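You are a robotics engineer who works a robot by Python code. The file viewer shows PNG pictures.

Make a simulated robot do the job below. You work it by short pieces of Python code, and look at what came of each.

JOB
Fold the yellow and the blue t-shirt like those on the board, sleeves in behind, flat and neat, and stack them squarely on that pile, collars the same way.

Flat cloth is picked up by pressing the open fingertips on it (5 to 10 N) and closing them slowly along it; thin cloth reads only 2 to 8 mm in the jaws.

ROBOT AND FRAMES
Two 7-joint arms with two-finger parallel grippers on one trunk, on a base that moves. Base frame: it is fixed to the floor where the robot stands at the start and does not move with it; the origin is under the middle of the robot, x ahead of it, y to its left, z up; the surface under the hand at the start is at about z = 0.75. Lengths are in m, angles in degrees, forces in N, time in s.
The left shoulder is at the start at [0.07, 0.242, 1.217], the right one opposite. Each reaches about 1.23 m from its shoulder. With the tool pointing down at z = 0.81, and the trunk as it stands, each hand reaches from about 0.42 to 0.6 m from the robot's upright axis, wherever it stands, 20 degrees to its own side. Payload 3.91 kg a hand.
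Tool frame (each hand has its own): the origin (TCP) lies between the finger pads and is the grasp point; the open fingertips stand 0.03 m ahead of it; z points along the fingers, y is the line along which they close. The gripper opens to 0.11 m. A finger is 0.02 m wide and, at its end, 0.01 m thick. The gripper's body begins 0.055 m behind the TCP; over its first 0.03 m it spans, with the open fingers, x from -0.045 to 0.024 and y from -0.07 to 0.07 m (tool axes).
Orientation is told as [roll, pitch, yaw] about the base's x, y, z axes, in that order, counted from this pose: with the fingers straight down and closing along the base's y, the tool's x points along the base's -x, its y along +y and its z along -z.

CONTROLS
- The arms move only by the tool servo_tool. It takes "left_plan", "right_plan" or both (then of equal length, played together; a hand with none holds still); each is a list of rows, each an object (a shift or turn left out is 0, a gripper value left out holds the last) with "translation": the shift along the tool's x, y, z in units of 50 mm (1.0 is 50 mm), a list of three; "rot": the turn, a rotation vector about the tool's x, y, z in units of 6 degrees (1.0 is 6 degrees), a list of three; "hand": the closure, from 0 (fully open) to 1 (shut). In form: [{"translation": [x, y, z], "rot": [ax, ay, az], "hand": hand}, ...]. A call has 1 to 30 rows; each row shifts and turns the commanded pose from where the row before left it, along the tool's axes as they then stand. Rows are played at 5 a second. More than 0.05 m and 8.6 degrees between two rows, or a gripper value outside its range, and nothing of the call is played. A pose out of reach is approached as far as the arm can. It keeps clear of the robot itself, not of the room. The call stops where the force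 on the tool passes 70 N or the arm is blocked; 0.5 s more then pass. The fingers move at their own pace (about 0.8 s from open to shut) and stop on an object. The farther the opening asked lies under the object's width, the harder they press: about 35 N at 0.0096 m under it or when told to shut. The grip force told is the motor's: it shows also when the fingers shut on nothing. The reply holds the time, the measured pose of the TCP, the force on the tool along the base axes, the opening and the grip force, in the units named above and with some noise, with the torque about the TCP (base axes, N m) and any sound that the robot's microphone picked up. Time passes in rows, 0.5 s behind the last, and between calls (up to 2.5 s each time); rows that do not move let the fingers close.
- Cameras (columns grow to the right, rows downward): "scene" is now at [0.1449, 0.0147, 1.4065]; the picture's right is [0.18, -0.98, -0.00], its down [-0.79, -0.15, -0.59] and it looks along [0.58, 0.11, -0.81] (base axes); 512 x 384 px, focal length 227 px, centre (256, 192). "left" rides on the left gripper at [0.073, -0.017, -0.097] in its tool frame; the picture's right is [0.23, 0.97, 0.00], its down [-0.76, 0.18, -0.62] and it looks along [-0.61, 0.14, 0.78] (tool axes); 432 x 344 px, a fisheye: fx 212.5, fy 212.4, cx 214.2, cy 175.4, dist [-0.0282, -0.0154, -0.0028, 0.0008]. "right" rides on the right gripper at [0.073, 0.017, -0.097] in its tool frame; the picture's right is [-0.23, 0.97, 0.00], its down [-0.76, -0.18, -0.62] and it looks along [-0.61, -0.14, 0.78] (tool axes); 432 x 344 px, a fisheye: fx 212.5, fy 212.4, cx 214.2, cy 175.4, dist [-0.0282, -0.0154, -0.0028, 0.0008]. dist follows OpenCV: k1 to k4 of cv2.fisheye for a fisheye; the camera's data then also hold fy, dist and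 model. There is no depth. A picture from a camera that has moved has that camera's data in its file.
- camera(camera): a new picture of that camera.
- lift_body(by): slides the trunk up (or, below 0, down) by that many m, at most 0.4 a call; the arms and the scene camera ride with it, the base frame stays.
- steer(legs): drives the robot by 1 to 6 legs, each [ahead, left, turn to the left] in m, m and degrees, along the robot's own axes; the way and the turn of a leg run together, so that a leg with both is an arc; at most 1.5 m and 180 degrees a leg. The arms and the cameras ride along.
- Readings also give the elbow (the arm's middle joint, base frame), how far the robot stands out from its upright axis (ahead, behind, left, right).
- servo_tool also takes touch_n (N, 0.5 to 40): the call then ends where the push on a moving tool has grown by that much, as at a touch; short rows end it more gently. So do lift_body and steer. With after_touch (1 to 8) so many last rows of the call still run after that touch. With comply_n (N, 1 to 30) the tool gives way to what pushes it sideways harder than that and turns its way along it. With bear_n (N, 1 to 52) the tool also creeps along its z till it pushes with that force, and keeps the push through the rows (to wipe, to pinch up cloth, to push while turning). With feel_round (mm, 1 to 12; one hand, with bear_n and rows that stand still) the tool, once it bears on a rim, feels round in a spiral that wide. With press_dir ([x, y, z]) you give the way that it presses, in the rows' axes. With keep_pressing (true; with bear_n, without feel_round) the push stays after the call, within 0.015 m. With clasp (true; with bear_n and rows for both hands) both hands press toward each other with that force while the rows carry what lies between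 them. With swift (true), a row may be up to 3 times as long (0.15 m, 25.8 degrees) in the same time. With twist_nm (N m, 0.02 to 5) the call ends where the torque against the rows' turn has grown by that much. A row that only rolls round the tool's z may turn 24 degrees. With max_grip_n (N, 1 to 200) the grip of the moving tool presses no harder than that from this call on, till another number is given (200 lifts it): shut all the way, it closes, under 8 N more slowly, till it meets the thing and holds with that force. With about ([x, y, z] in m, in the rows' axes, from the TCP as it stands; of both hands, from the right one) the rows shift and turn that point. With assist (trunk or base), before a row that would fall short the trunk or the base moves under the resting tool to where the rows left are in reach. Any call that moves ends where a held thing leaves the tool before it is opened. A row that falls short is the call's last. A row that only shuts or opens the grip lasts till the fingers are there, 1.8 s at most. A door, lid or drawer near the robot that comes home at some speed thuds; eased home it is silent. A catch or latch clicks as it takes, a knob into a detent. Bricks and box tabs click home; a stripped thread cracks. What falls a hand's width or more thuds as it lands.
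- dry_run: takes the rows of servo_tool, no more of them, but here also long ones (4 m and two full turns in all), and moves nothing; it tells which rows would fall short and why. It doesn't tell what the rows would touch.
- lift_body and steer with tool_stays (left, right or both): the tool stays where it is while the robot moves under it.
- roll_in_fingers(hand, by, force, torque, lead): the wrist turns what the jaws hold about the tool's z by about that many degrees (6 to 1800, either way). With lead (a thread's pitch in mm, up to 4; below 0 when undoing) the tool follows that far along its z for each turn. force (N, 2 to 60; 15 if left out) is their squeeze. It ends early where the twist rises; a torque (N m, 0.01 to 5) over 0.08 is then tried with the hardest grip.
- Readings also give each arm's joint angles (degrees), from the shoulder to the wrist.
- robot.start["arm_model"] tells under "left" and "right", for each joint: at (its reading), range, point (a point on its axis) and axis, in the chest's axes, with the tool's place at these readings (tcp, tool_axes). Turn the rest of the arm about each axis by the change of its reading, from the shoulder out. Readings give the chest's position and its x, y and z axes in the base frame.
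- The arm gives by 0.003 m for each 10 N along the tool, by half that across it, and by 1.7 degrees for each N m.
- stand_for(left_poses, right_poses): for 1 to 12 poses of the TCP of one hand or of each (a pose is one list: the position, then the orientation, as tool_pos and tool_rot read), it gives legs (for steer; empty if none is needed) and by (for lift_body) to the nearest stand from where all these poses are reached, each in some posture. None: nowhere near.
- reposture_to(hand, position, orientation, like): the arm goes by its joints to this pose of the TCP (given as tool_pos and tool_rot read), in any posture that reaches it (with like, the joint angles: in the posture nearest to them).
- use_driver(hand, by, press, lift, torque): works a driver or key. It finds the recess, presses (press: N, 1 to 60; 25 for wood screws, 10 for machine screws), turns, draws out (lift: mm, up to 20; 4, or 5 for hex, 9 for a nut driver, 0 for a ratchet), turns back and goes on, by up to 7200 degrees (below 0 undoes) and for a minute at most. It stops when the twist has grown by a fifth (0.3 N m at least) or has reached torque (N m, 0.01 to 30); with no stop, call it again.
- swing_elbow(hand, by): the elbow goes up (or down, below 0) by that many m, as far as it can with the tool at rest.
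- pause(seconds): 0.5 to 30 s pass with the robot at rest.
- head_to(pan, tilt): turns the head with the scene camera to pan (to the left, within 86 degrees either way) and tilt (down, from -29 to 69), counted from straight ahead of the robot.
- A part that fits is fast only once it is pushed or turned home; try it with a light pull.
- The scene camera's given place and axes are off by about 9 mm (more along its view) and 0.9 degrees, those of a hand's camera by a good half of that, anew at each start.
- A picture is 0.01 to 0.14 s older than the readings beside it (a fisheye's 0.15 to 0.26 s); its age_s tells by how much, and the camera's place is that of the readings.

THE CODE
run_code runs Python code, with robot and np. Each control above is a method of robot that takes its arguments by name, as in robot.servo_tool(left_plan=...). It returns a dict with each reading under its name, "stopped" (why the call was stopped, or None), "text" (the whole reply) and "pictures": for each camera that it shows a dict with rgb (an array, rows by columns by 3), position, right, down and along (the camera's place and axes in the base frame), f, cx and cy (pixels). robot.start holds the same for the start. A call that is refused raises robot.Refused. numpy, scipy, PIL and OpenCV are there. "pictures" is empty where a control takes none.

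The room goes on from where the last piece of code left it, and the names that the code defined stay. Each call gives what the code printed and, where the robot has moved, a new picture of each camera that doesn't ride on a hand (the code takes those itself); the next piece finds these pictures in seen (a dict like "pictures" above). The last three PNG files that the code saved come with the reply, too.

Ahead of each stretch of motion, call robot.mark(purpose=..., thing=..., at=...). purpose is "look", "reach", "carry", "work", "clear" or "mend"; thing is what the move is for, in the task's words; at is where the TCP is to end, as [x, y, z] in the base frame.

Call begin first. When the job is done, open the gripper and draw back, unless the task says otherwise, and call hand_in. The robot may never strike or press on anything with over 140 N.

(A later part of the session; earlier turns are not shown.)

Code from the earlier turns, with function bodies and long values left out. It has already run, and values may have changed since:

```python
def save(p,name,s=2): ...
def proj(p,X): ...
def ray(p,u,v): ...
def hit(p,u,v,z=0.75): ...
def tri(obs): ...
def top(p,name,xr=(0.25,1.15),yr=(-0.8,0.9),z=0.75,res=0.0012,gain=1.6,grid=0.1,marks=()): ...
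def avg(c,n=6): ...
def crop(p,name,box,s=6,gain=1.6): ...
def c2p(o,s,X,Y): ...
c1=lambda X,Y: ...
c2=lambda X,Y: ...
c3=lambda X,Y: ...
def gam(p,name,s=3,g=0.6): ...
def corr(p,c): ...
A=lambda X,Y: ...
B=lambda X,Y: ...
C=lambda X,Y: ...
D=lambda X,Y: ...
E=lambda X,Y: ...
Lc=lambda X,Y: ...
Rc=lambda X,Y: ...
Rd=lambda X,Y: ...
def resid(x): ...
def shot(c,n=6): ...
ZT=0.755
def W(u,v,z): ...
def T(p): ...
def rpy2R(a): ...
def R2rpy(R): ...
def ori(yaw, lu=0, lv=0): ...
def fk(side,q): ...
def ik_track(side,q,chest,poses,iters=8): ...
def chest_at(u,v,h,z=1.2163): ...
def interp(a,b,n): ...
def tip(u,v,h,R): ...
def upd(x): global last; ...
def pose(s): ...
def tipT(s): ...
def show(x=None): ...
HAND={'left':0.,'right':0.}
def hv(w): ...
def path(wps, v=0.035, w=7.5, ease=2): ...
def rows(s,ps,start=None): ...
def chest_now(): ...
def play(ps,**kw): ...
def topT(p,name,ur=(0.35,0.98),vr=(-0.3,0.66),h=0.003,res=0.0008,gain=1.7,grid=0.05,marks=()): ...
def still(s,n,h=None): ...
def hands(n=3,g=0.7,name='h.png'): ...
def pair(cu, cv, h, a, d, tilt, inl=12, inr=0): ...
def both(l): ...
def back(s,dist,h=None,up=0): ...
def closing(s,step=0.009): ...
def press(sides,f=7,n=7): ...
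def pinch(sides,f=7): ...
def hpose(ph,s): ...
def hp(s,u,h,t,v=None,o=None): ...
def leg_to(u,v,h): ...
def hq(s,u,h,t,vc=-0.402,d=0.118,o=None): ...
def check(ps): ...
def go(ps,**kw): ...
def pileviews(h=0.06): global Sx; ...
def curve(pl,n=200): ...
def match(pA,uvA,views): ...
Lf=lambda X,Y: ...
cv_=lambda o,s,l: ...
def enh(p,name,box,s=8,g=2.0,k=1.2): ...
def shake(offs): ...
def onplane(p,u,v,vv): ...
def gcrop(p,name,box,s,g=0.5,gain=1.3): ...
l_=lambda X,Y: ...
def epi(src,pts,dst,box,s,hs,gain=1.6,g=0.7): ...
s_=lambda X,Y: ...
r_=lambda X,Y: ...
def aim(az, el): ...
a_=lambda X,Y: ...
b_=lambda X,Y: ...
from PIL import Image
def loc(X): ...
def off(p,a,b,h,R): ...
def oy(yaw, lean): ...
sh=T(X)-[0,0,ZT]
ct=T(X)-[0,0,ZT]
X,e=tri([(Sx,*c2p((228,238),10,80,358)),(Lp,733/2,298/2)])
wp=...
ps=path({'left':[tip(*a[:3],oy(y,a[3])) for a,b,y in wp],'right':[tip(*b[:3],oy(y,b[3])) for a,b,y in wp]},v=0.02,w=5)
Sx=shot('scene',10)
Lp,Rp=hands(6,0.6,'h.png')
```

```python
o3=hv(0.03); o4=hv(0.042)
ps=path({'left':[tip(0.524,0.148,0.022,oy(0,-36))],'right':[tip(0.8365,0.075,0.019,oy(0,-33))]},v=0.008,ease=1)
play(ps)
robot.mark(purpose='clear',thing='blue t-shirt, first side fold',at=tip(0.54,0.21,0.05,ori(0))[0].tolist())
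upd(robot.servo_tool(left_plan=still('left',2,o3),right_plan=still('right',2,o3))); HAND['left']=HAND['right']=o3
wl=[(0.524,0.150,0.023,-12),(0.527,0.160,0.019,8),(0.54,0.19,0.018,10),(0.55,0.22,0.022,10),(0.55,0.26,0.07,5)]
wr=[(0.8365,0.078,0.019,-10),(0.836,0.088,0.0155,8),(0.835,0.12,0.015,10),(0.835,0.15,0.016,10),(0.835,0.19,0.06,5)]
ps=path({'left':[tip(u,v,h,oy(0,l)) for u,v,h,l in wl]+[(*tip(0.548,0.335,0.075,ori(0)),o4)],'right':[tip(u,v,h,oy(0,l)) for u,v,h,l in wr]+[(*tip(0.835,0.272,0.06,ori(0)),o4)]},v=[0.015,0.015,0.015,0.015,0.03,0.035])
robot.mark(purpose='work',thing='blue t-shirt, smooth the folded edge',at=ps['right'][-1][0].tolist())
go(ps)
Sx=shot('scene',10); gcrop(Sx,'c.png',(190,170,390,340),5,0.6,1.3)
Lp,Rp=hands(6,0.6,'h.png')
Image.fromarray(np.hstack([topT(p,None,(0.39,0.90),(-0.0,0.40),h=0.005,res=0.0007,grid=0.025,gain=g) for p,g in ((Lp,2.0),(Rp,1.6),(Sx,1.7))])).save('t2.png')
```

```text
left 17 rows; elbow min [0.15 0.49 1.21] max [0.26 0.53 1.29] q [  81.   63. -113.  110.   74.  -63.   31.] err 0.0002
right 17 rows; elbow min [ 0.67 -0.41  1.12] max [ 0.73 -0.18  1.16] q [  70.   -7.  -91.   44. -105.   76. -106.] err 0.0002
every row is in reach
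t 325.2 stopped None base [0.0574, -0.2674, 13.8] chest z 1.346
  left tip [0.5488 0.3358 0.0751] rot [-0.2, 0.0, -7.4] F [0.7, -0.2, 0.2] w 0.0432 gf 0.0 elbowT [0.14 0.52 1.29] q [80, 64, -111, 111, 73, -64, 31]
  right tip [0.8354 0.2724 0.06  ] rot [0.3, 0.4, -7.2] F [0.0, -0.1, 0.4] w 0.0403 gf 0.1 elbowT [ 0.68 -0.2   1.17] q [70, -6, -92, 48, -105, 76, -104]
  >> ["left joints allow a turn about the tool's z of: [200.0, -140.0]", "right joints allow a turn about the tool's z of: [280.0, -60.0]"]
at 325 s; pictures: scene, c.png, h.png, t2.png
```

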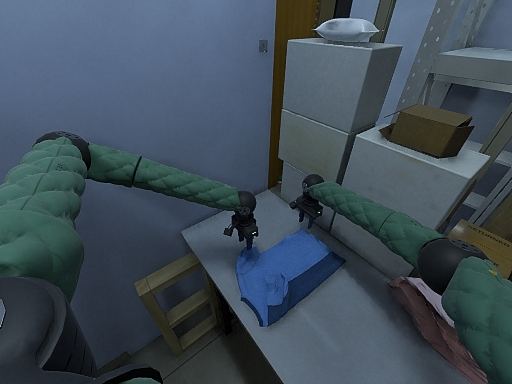

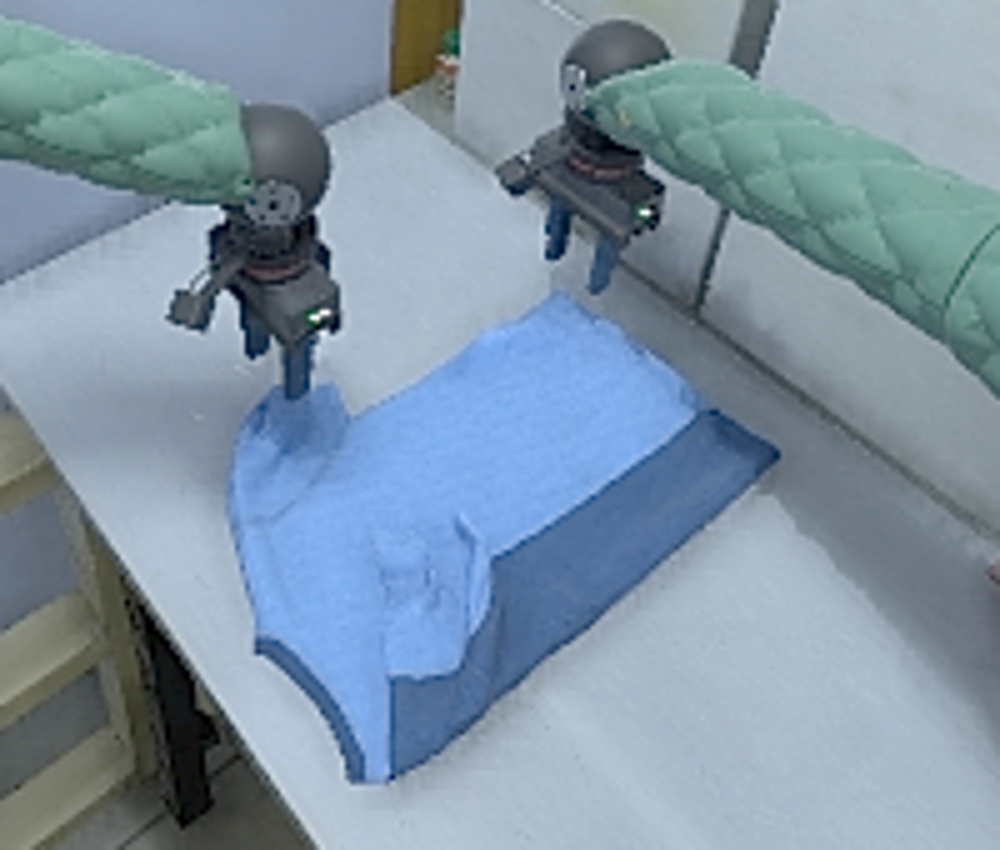

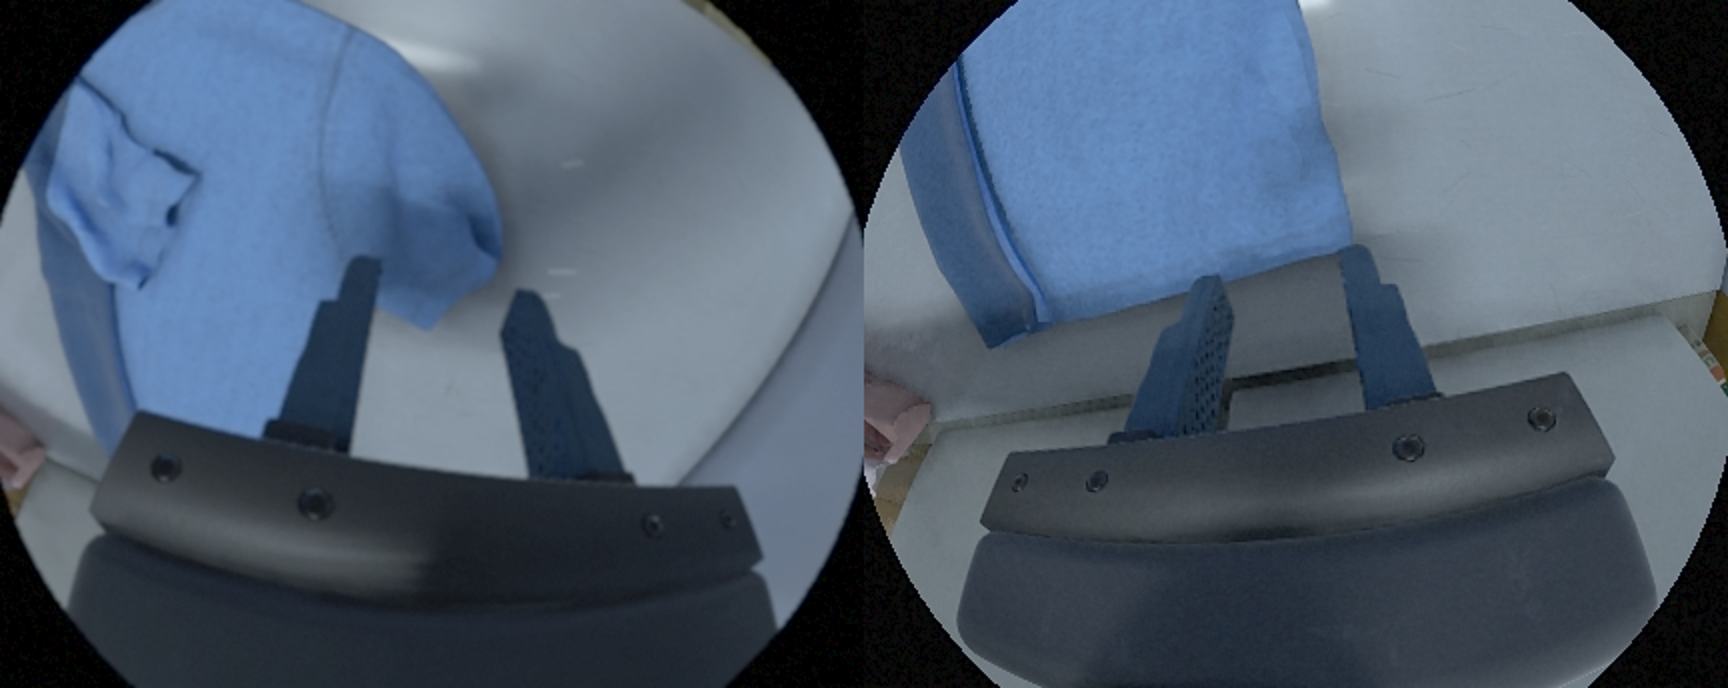

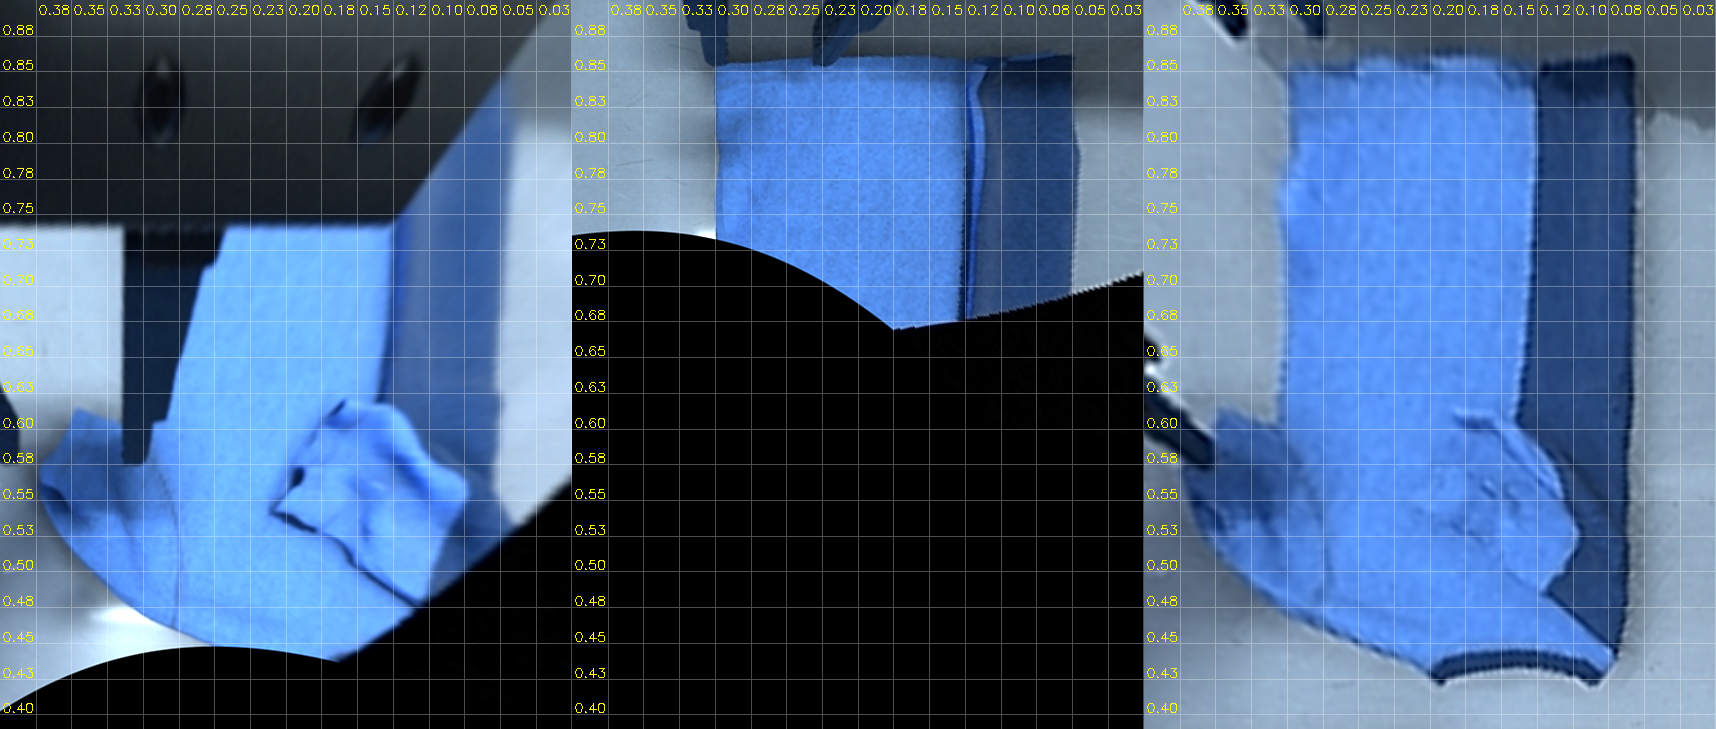

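```python
R0_=ori(0)
robot.mark(purpose='reach',thing='blue t-shirt, second sleeve and hem corner',at=tip(0.548,0.341,0.0,R0_)[0].tolist())
ps=path({'left':[tip(0.548,0.341,0.03,R0_),tip(0.548,0.341,0.005,R0_)],'right':[tip(0.836,0.274,0.025,R0_),tip(0.836,0.274,0.005,R0_)]},v=0.02)
go(ps); press(['left','right'],7); pinch(['left','right'],7)
Sx=shot('scene',10); gcrop(Sx,'c.png',(190,170,390,340),5,0.6,1.3)
Lp,Rp=hands(6,0.6,'h.png')
Image.fromarray(np.hstack([topT(p,None,(0.39,0.90),(-0.0,0.40),h=0.005,res=0.0007,grid=0.025,gain=g) for p,g in ((Lp,2.0),(Rp,1.6),(Sx,1.7))])).save('t2.png')
```

```text
left 6 rows; elbow min [0.15 0.52 1.25] max [0.17 0.53 1.28] q [  75.   60. -113.  105.   71.  -58.   30.] err 0.0002
right 6 rows; elbow min [ 0.64 -0.18  1.14] max [ 0.67 -0.16  1.16] q [  67.  -10.  -93.   36. -105.   73. -110.] err 0.0001
every row is in reach
t 327.3 stopped None base [0.0574, -0.2674, 13.7] chest z 1.3462
  left tip [0.549  0.3405 0.0052] rot [0.3, 0.1, -6.9] F [0.0, -0.2, 0.1] w 0.0432 gf 0.0 elbowT [0.16 0.52 1.26] q [76, 61, -113, 106, 70, -59, 32]
  right tip [0.8365 0.2731 0.0047] rot [-0.1, 0.1, -7.2] F [0.1, 0.2, 0.5] w 0.0403 gf 0.1 elbowT [ 0.65 -0.18  1.14] q [67, -9, -93, 40, -105, 73, -107]
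  >> ["left joints allow a turn about the tool's z of: [200.0, -140.0]", "right joints allow a turn about the tool's z of: [290.0, -60.0]"]
t 328.9 stopped None base [0.0574, -0.2674, 13.7] chest z 1.3463
  left tip [ 0.5487  0.3401 -0.0027] rot [0.0, 0.1, -6.9] F [-2.0, -0.5, 8.7] w 0.0422 gf 0.0 elbowT [0.17 0.52 1.26] q [75, 61, -113, 105, 70, -58, 31]
  right tip [ 0.8364  0.2731 -0.0021] rot [-0.2, 0.0, -7.2] F [-0.4, -1.3, 7.8] w 0.0403 gf 0.0 elbowT [ 0.65 -0.17  1.14] q [67, -10, -93, 38, -105, 72, -108]
  >> ["left joints allow a turn about the tool's z of: [200.0, -140.0]", "right joints allow a turn about the tool's z of: [290.0, -60.0]"]
t 335.5 stopped None base [0.0574, -0.2674, 13.7] chest z 1.3462
  left tip [ 0.5489  0.3402 -0.0026] rot [0.1, 0.0, -6.9] F [-1.5, -0.3, 6.6] w 0.0043 gf 34.8 elbowT [0.17 0.52 1.26] q [75, 61, -113, 105, 70, -58, 31]
  right tip [ 0.8366  0.2736 -0.0021] rot [-0.4, -0.3, -7.2] F [-0.4, -1.2, 7.2] w 0.0066 gf 4.6 elbowT [ 0.65 -0.17  1.14] q [67, -10, -94, 38, -106, 73, -108]
  >> ["left joints allow a turn about the tool's z of: [200.0, -140.0]", "right joints allow a turn about the tool's z of: [280.0, -60.0]"]
at 336 s; pictures: scene, c.png, h.png, t2.png
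```

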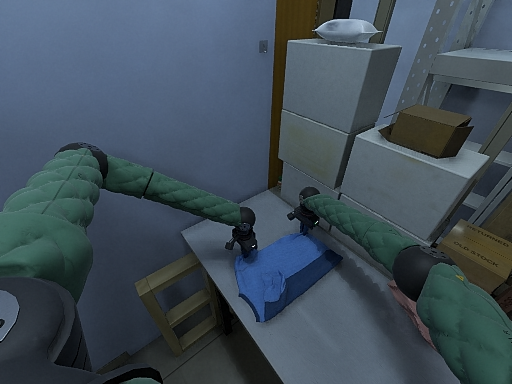

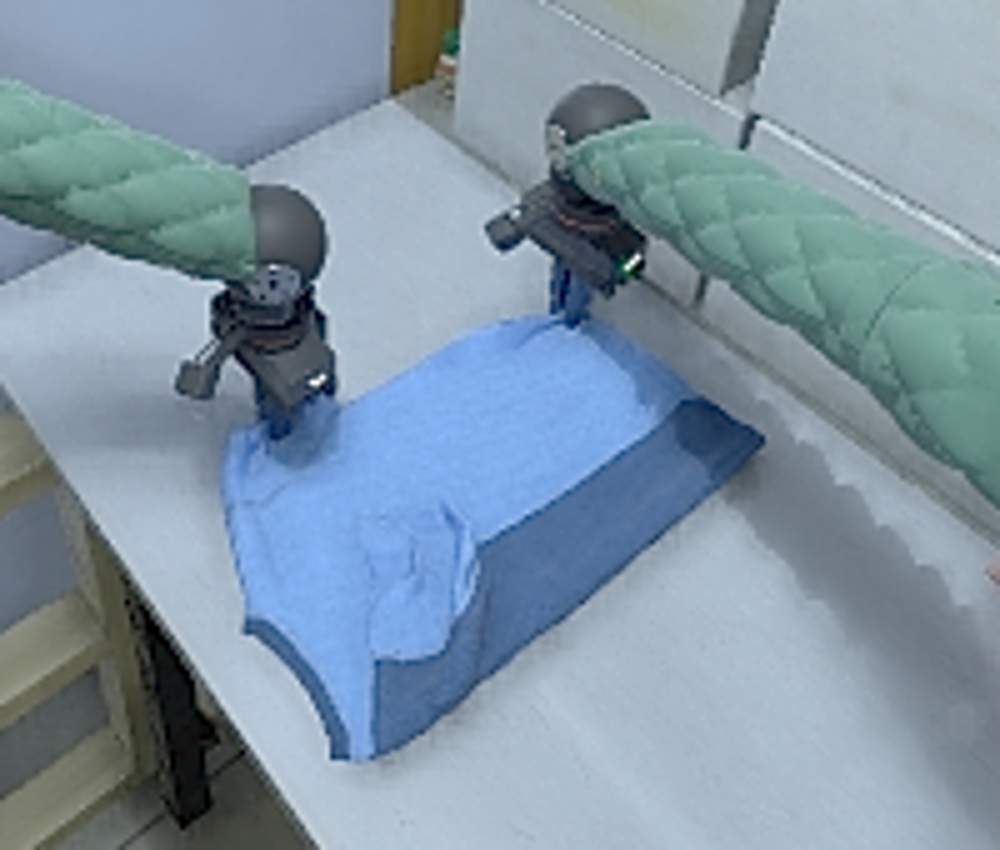

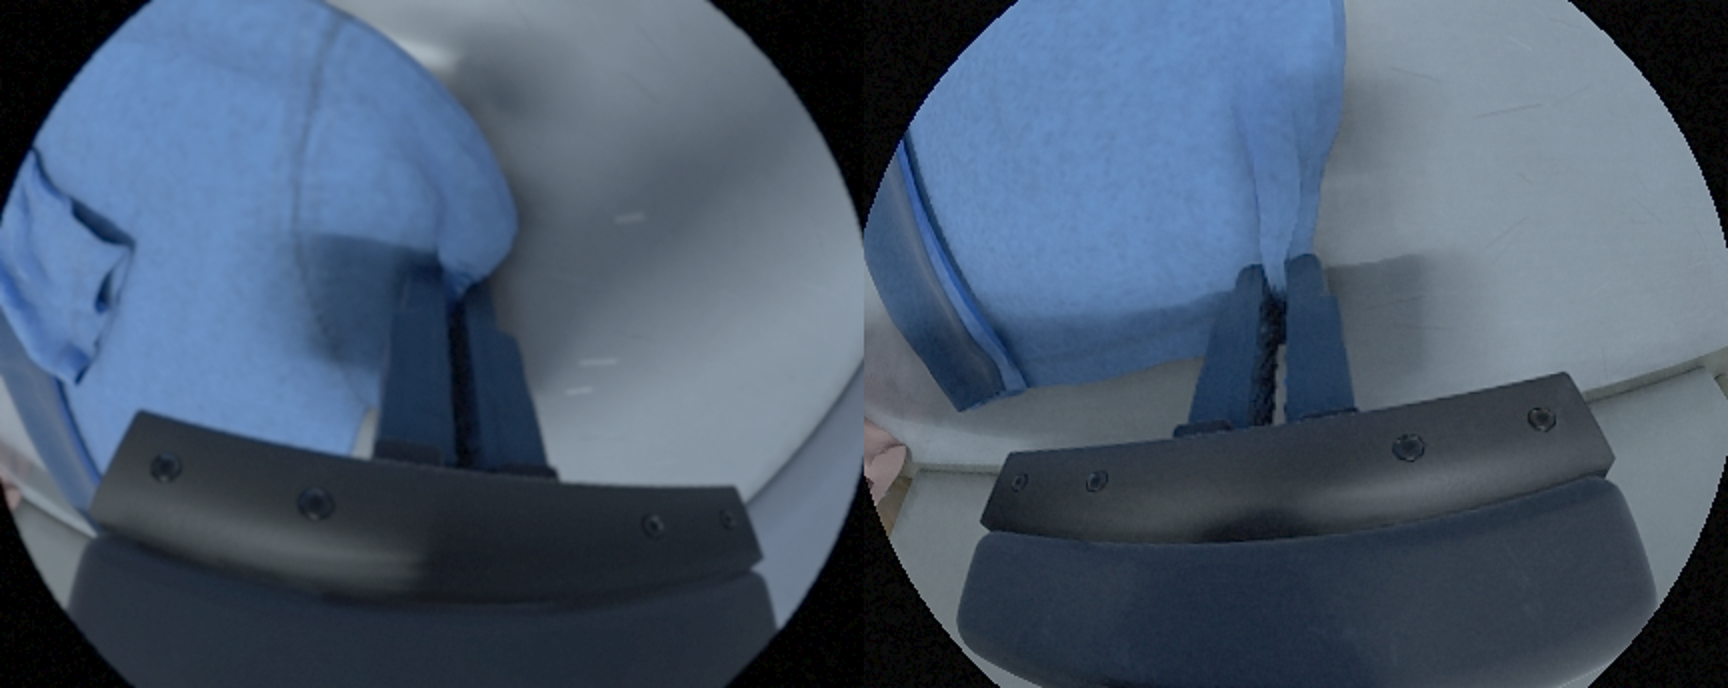

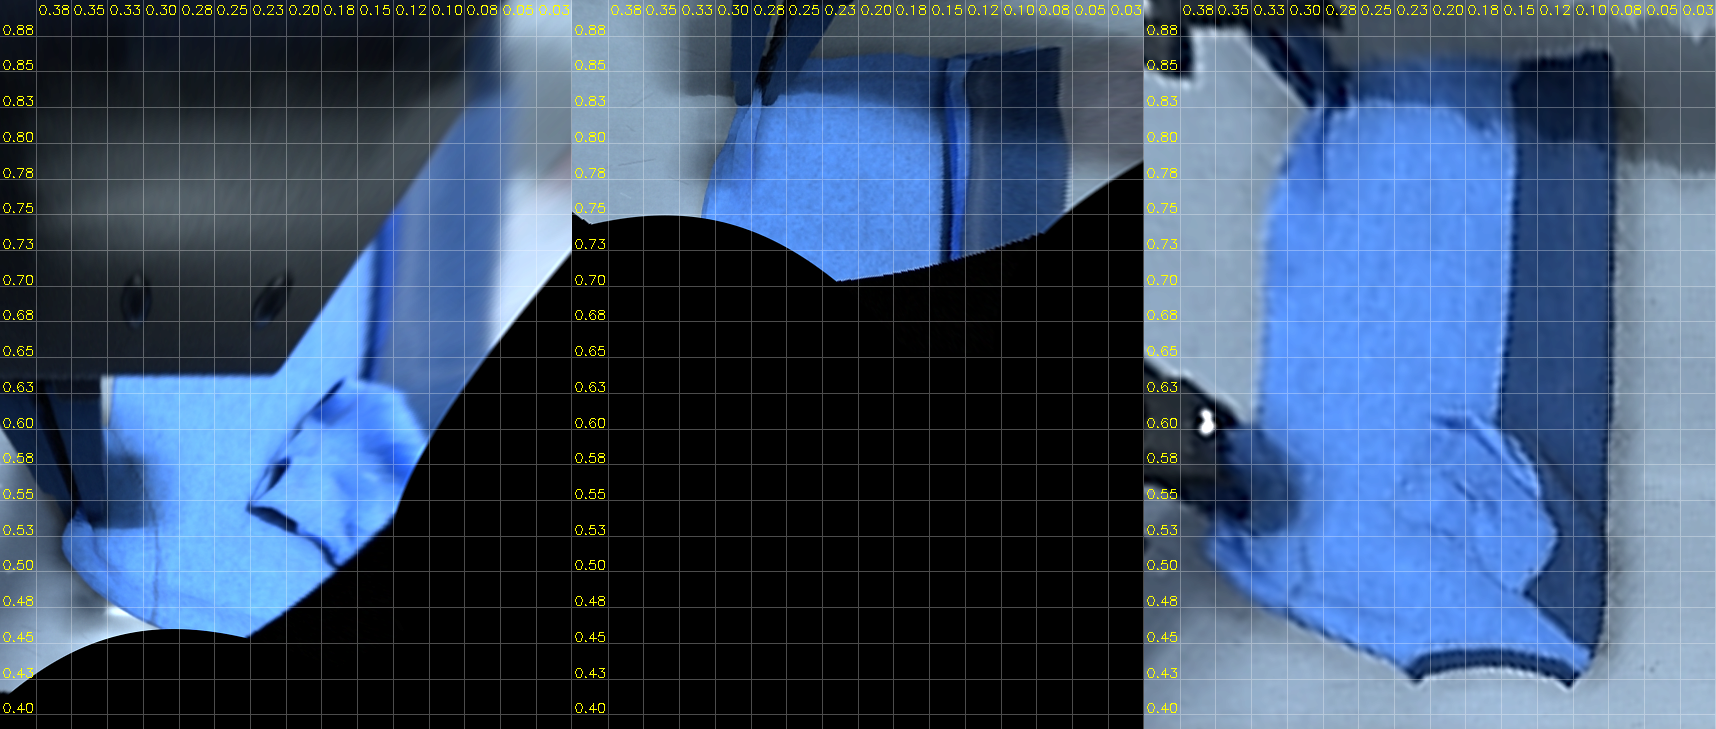

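```python
wl=[(0.549,0.333,0.03,3),(0.547,0.305,0.066,10),(0.545,0.25,0.082,20),(0.543,0.195,0.062,30),(0.542,0.167,0.029,38)]
wr=[(0.8366,0.270,0.014,3),(0.8366,0.2585,0.024,10),(0.837,0.245,0.027,20),(0.837,0.232,0.023,30),(0.837,0.225,0.018,36)]
ps=path({'left':[tip(u,v,h,oy(0,l)) for u,v,h,l in wl],'right':[tip(u,v,h,oy(0,l)) for u,v,h,l in wr]},v=0.018,w=5)
robot.mark(purpose='work',thing='blue t-shirt, second side fold',at=ps['left'][-1][0].tolist())
go(ps)
Sx=shot('scene',10); gcrop(Sx,'c.png',(190,170,390,340),5,0.6,1.3)
Lp,Rp=hands(6,0.6,'h.png')
Image.fromarray(np.hstack([topT(p,None,(0.39,0.90),(-0.0,0.40),h=0.005,res=0.0007,grid=0.025,gain=g) for p,g in ((Lp,2.0),(Rp,1.6),(Sx,1.7))])).save('t2.png')
```

```text
left 17 rows; elbow min [0.17 0.43 1.2 ] max [0.36 0.52 1.27] q [  74.   37. -120.  116.   46.  -99.   72.] err 0.0002
right 17 rows; elbow min [ 0.64 -0.37  1.08] max [ 0.7  -0.16  1.14] q [  59.   12.  -84.   67. -107.   43. -109.] err 0.0002
every row is in reach
t 339.3 stopped None base [0.0574, -0.2674, 13.7] chest z 1.3461
  left tip [0.5415 0.167  0.025 ] rot [38.1, -0.2, -6.7] F [0.7, 0.3, 0.4] w 0.004 gf 35.0 elbowT [0.36 0.43 1.2 ] q [74, 38, -120, 117, 45, -99, 73]
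  right tip [0.837  0.2246 0.0148] rot [36.1, 0.2, -6.6] F [0.1, 0.1, 0.5] w 0.0033 gf 35.0 elbowT [ 0.7  -0.38  1.08] q [59, 13, -85, 70, -108, 43, -107]
  >> ["left joints allow a turn about the tool's z of: [260.0, -120.0]", "right joints allow a turn about the tool's z of: [310.0, -60.0]"]
at 339 s; pictures: scene, c.png, h.png, t2.png
```

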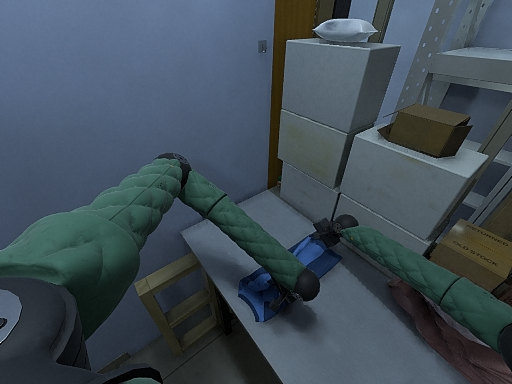

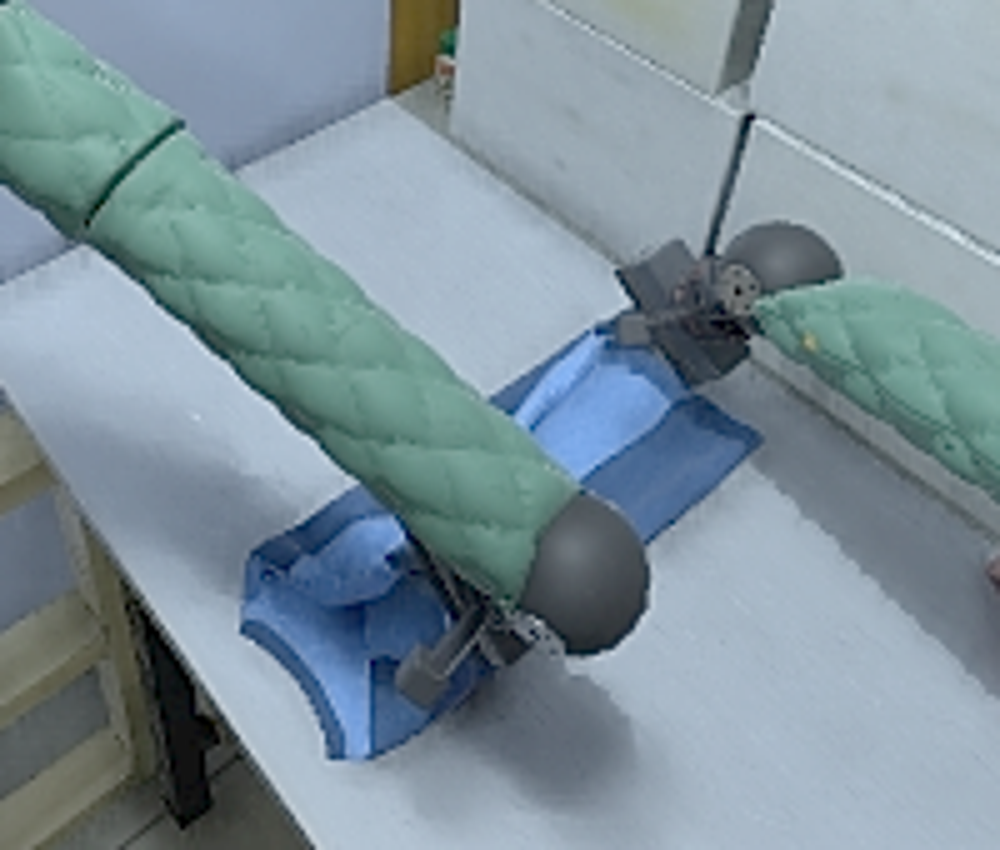

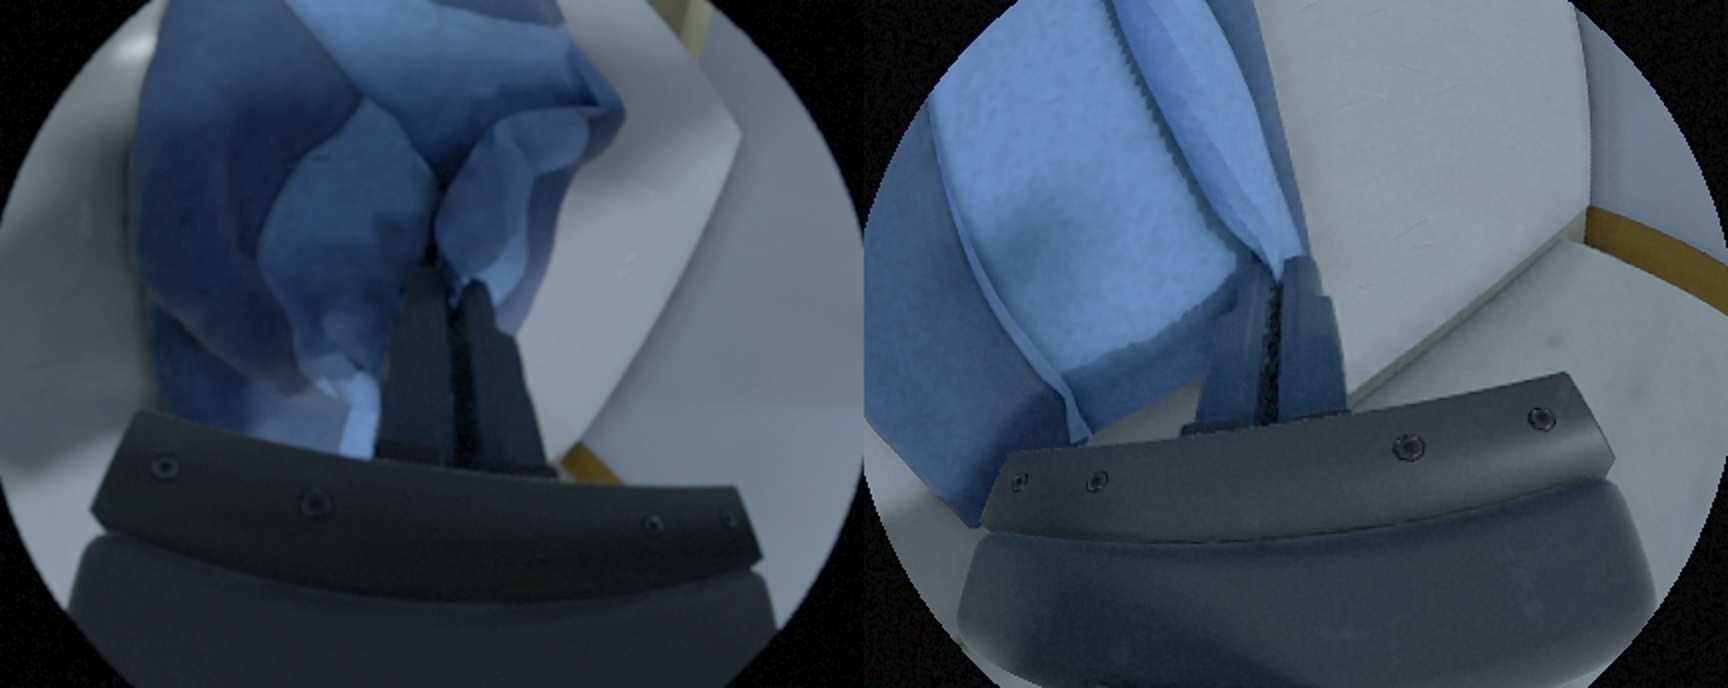

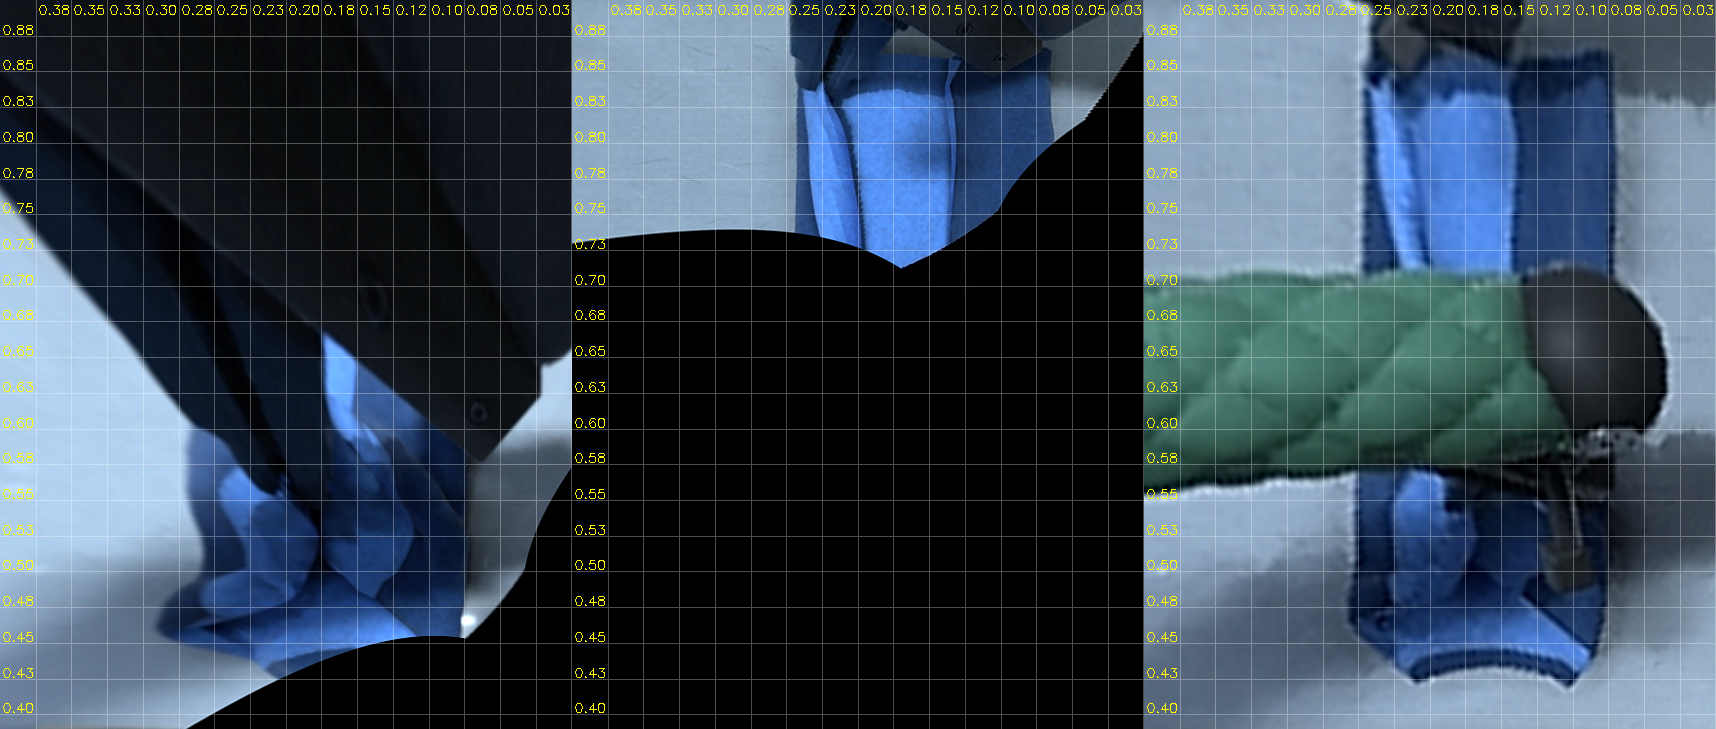

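```python
Sx=shot('scene',16); gcrop(Sx,'c.png',(232,255,300,328),12,0.7,2.0)
Lp=shot('left',12); gcrop(Lp,'a.png',(60,0,330,230),4,0.6,2.0)
X,e=tri([(Sx,*c2p((190,170),5,248,556)),(Lp,626/2,112/2)]); print('shoulder corner',(T(X)-[0,0,ZT]).round(3),e)
```

```text
shoulder corner [0.458 0.245 0.026] [array([ 0.4, -0.6]), array([-0.5, -2.6])]
at 339 s; pictures: c.png, a.png
```

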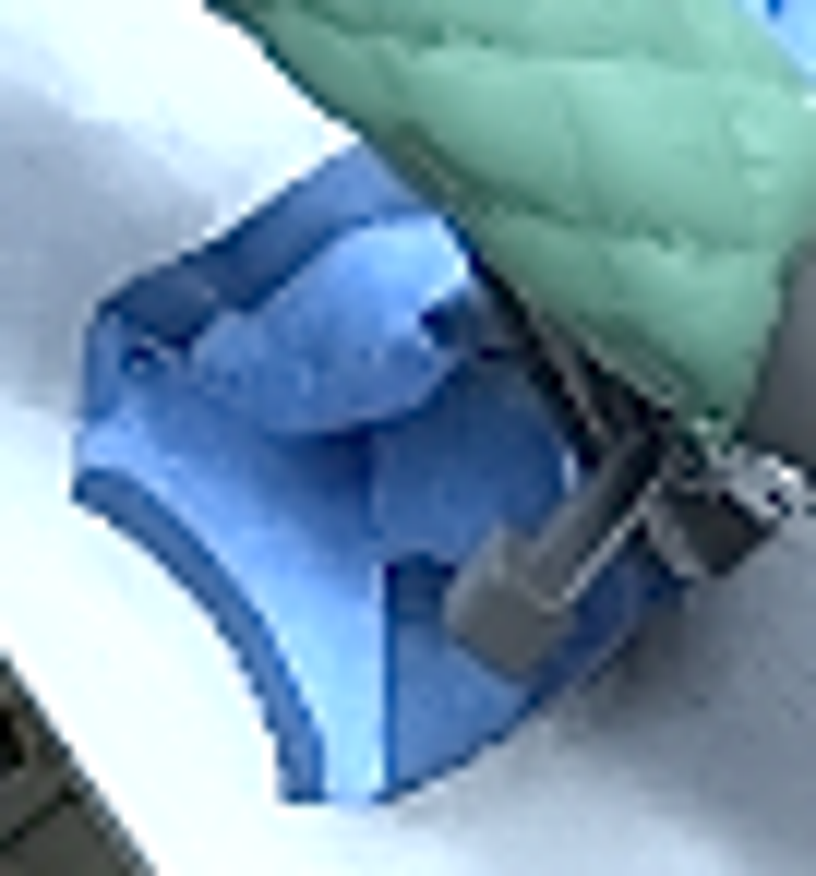

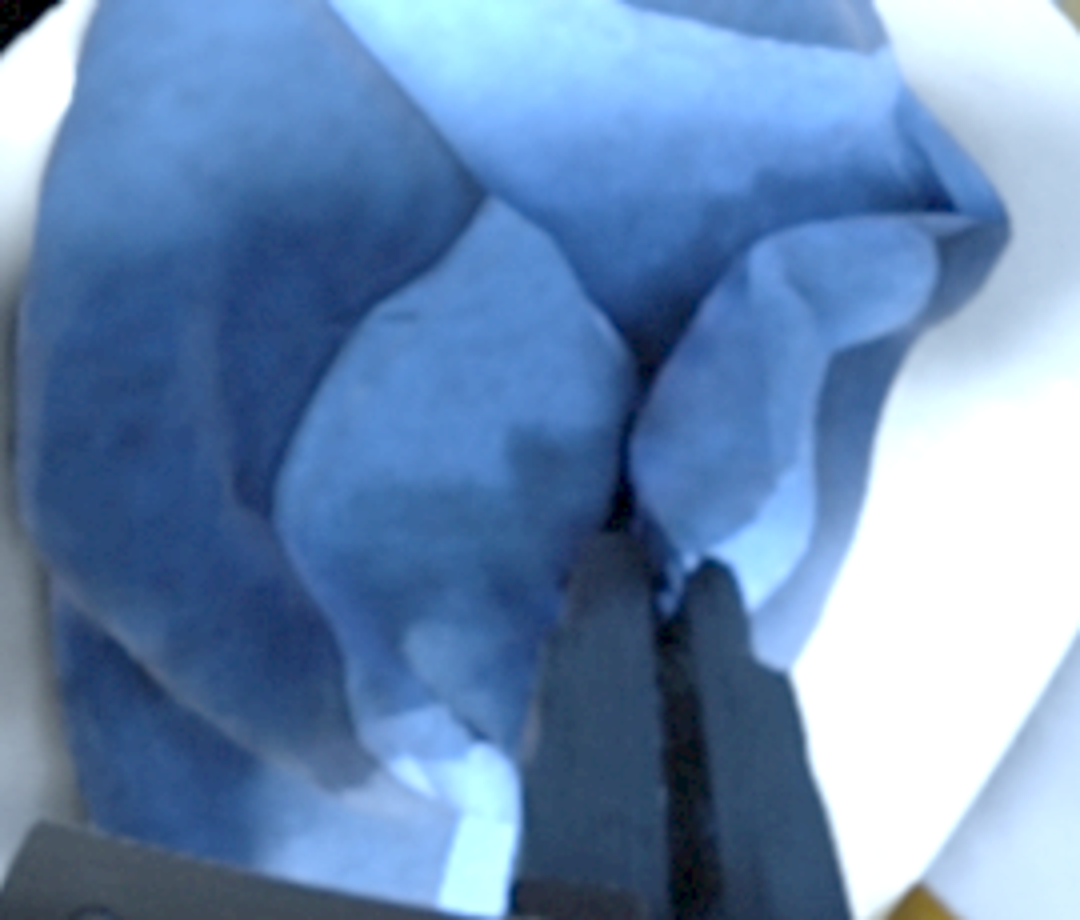

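```python
ps=path({'left':[tip(0.557,0.150,0.028,oy(0,38))]},v=0.008,ease=1)
play(ps); show()
Sx=shot('scene',16); gcrop(Sx,'c.png',(232,255,300,328),12,0.7,1.8)
Lp=shot('left',12); gcrop(Lp,'a.png',(60,0,330,230),4,0.6,1.8)
topT(Sx,'t.png',(0.39,0.90),(-0.0,0.40),h=0.008,res=0.0007,grid=0.025,gain=1.7);
```

```text
t 340.6 stopped None base [0.0574, -0.2674, 13.7] chest z 1.3461
  left tip [0.5568 0.15   0.0283] rot [38.2, 0.2, -7.2] F [0.6, 0.5, 0.7] w 0.004 gf 34.8 elbowT [0.37 0.41 1.2 ] q [74, 35, -118, 116, 46, -100, 72]
  right tip [0.8372 0.2244 0.0147] rot [36.0, 0.2, -6.6] F [0.1, 0.0, 0.4] w 0.0033 gf 35.3 elbowT [ 0.7  -0.38  1.08] q [59, 13, -85, 70, -108, 43, -107]
  >> ["left joints allow a turn about the tool's z of: [260.0, -120.0]"]
at 343 s; pictures: scene, c.png, a.png, t.png
```

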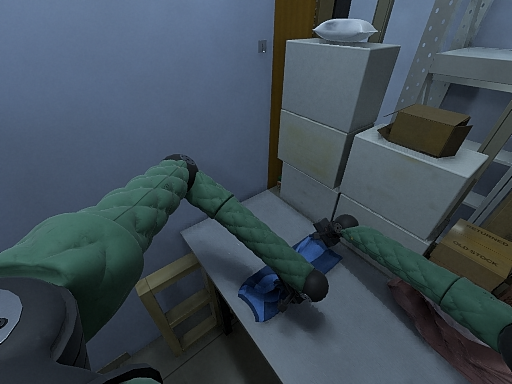

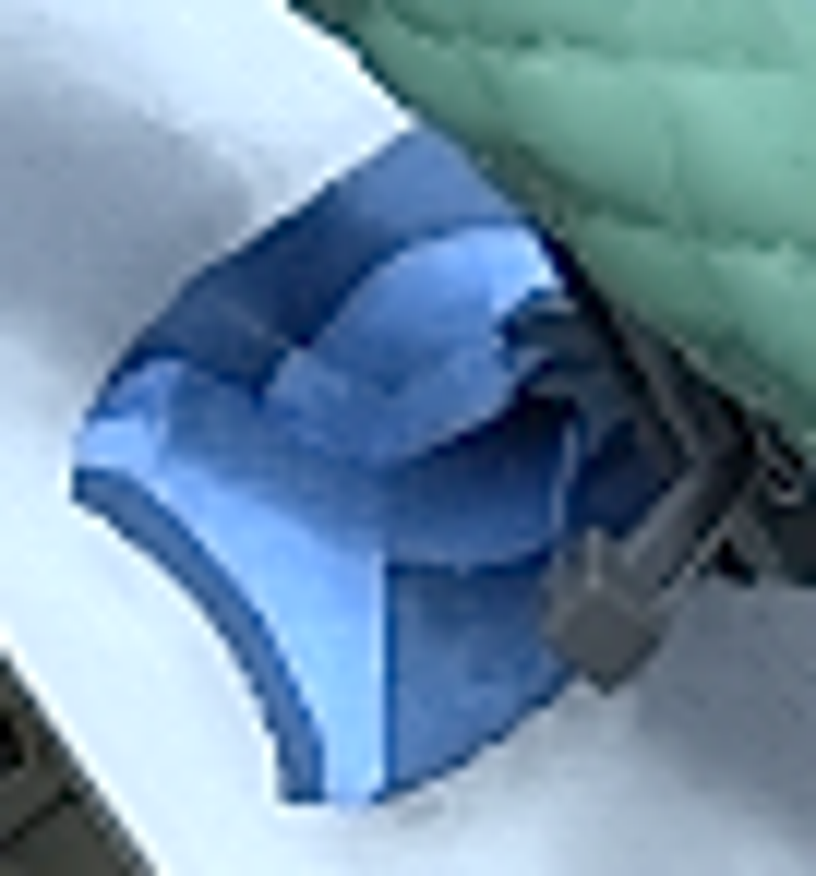

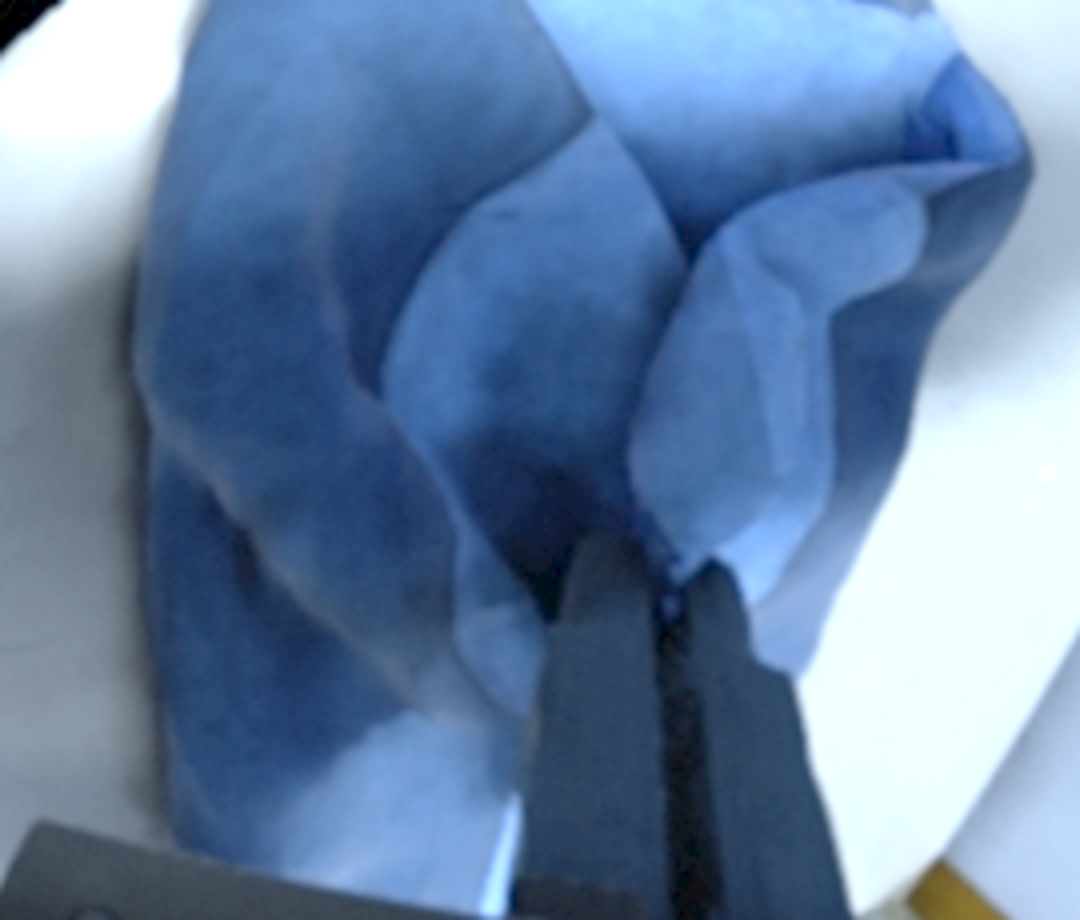

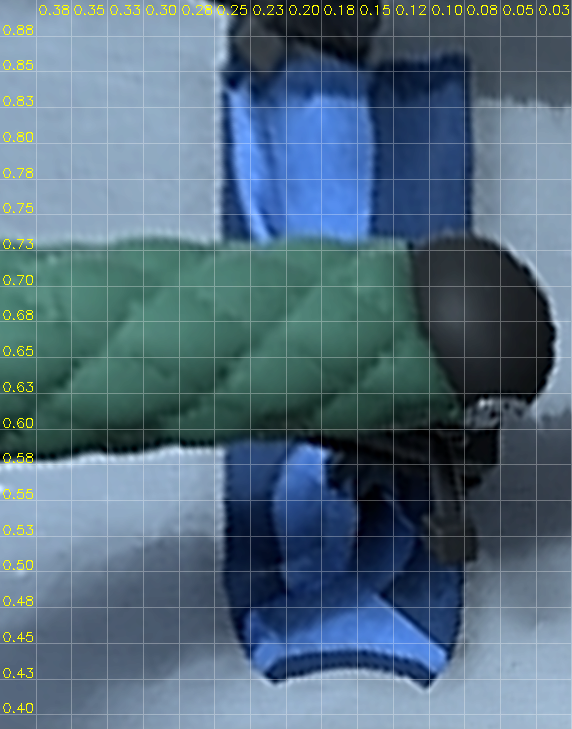

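```python
robot.mark(purpose='clear',thing='blue t-shirt, second side fold',at=tip(0.56,0.09,0.07,ori(0))[0].tolist())
upd(robot.servo_tool(left_plan=still('left',2,o3),right_plan=still('right',2,o3))); HAND['left']=HAND['right']=o3
wl=[(0.557,0.149,0.030,12),(0.557,0.140,0.029,-8),(0.560,0.118,0.029,-10),(0.563,0.098,0.036,-10),(0.575,0.10,0.075,-8)]
wr=[(0.837,0.222,0.018,10),(0.836,0.212,0.0150,-8),(0.835,0.18,0.0145,-10),(0.835,0.15,0.016,-10),(0.833,0.12,0.055,-2)]
o36=hv(0.036)
ps=path({'left':[tip(u,v,h,oy(0,l)) for u,v,h,l in wl]+[(*tip(0.64,0.21,0.11,ori(-40,0,14)),o36)],'right':[tip(u,v,h,oy(0,l)) for u,v,h,l in wr]+[(*tip(0.835,0.085,0.08,ori(-50,0,-12)),o36)]},v=[0.015,0.015,0.015,0.015,0.03,0.035])
robot.mark(purpose='work',thing='blue t-shirt, smooth the folded edge',at=ps['right'][-1][0].tolist())
go(ps)
Sx=shot('scene',10); gcrop(Sx,'c.png',(190,170,390,340),5,0.6,1.3)
Lp,Rp=hands(6,0.6,'h.png')
Image.fromarray(np.hstack([topT(p,None,(0.39,0.90),(-0.0,0.32),h=0.008,res=0.0006,grid=0.025,gain=g) for p,g in ((Lp,2.0),(Rp,1.6),(Sx,1.7))])).save('t2.png')
```

```text
left 21 rows; elbow min [0.24 0.42 1.2 ] max [0.37 0.5  1.26] q [  78.   53. -104.  106.   88.  -62.  -10.] err 0.0001
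right 21 rows; elbow min [ 0.68 -0.44  1.08] max [ 0.74 -0.21  1.16] q [  66.   22.  -86.   83. -110.   70.  -48.] err 0.0001
every row is in reach
t 348.3 stopped None base [0.0574, -0.2674, 13.7] chest z 1.3472
  left tip [0.6404 0.21   0.1091] rot [-11.1, -8.9, -46.1] F [0.2, -0.1, -0.1] w 0.036 gf 0.1 elbowT [0.23 0.5  1.27] q [78, 54, -104, 107, 88, -62, -10]
  right tip [0.8345 0.0857 0.0799] rot [8.0, 9.4, -56.4] F [0.2, 0.1, 0.3] w 0.0363 gf 0.0 elbowT [ 0.74 -0.45  1.14] q [66, 22, -86, 85, -111, 70, -46]
  >> ["left joints allow a turn about the tool's z of: [160.0, -180.0]", "right joints allow a turn about the tool's z of: [250.0, -120.0]"]
at 348 s; pictures: scene, c.png, h.png, t2.png
```

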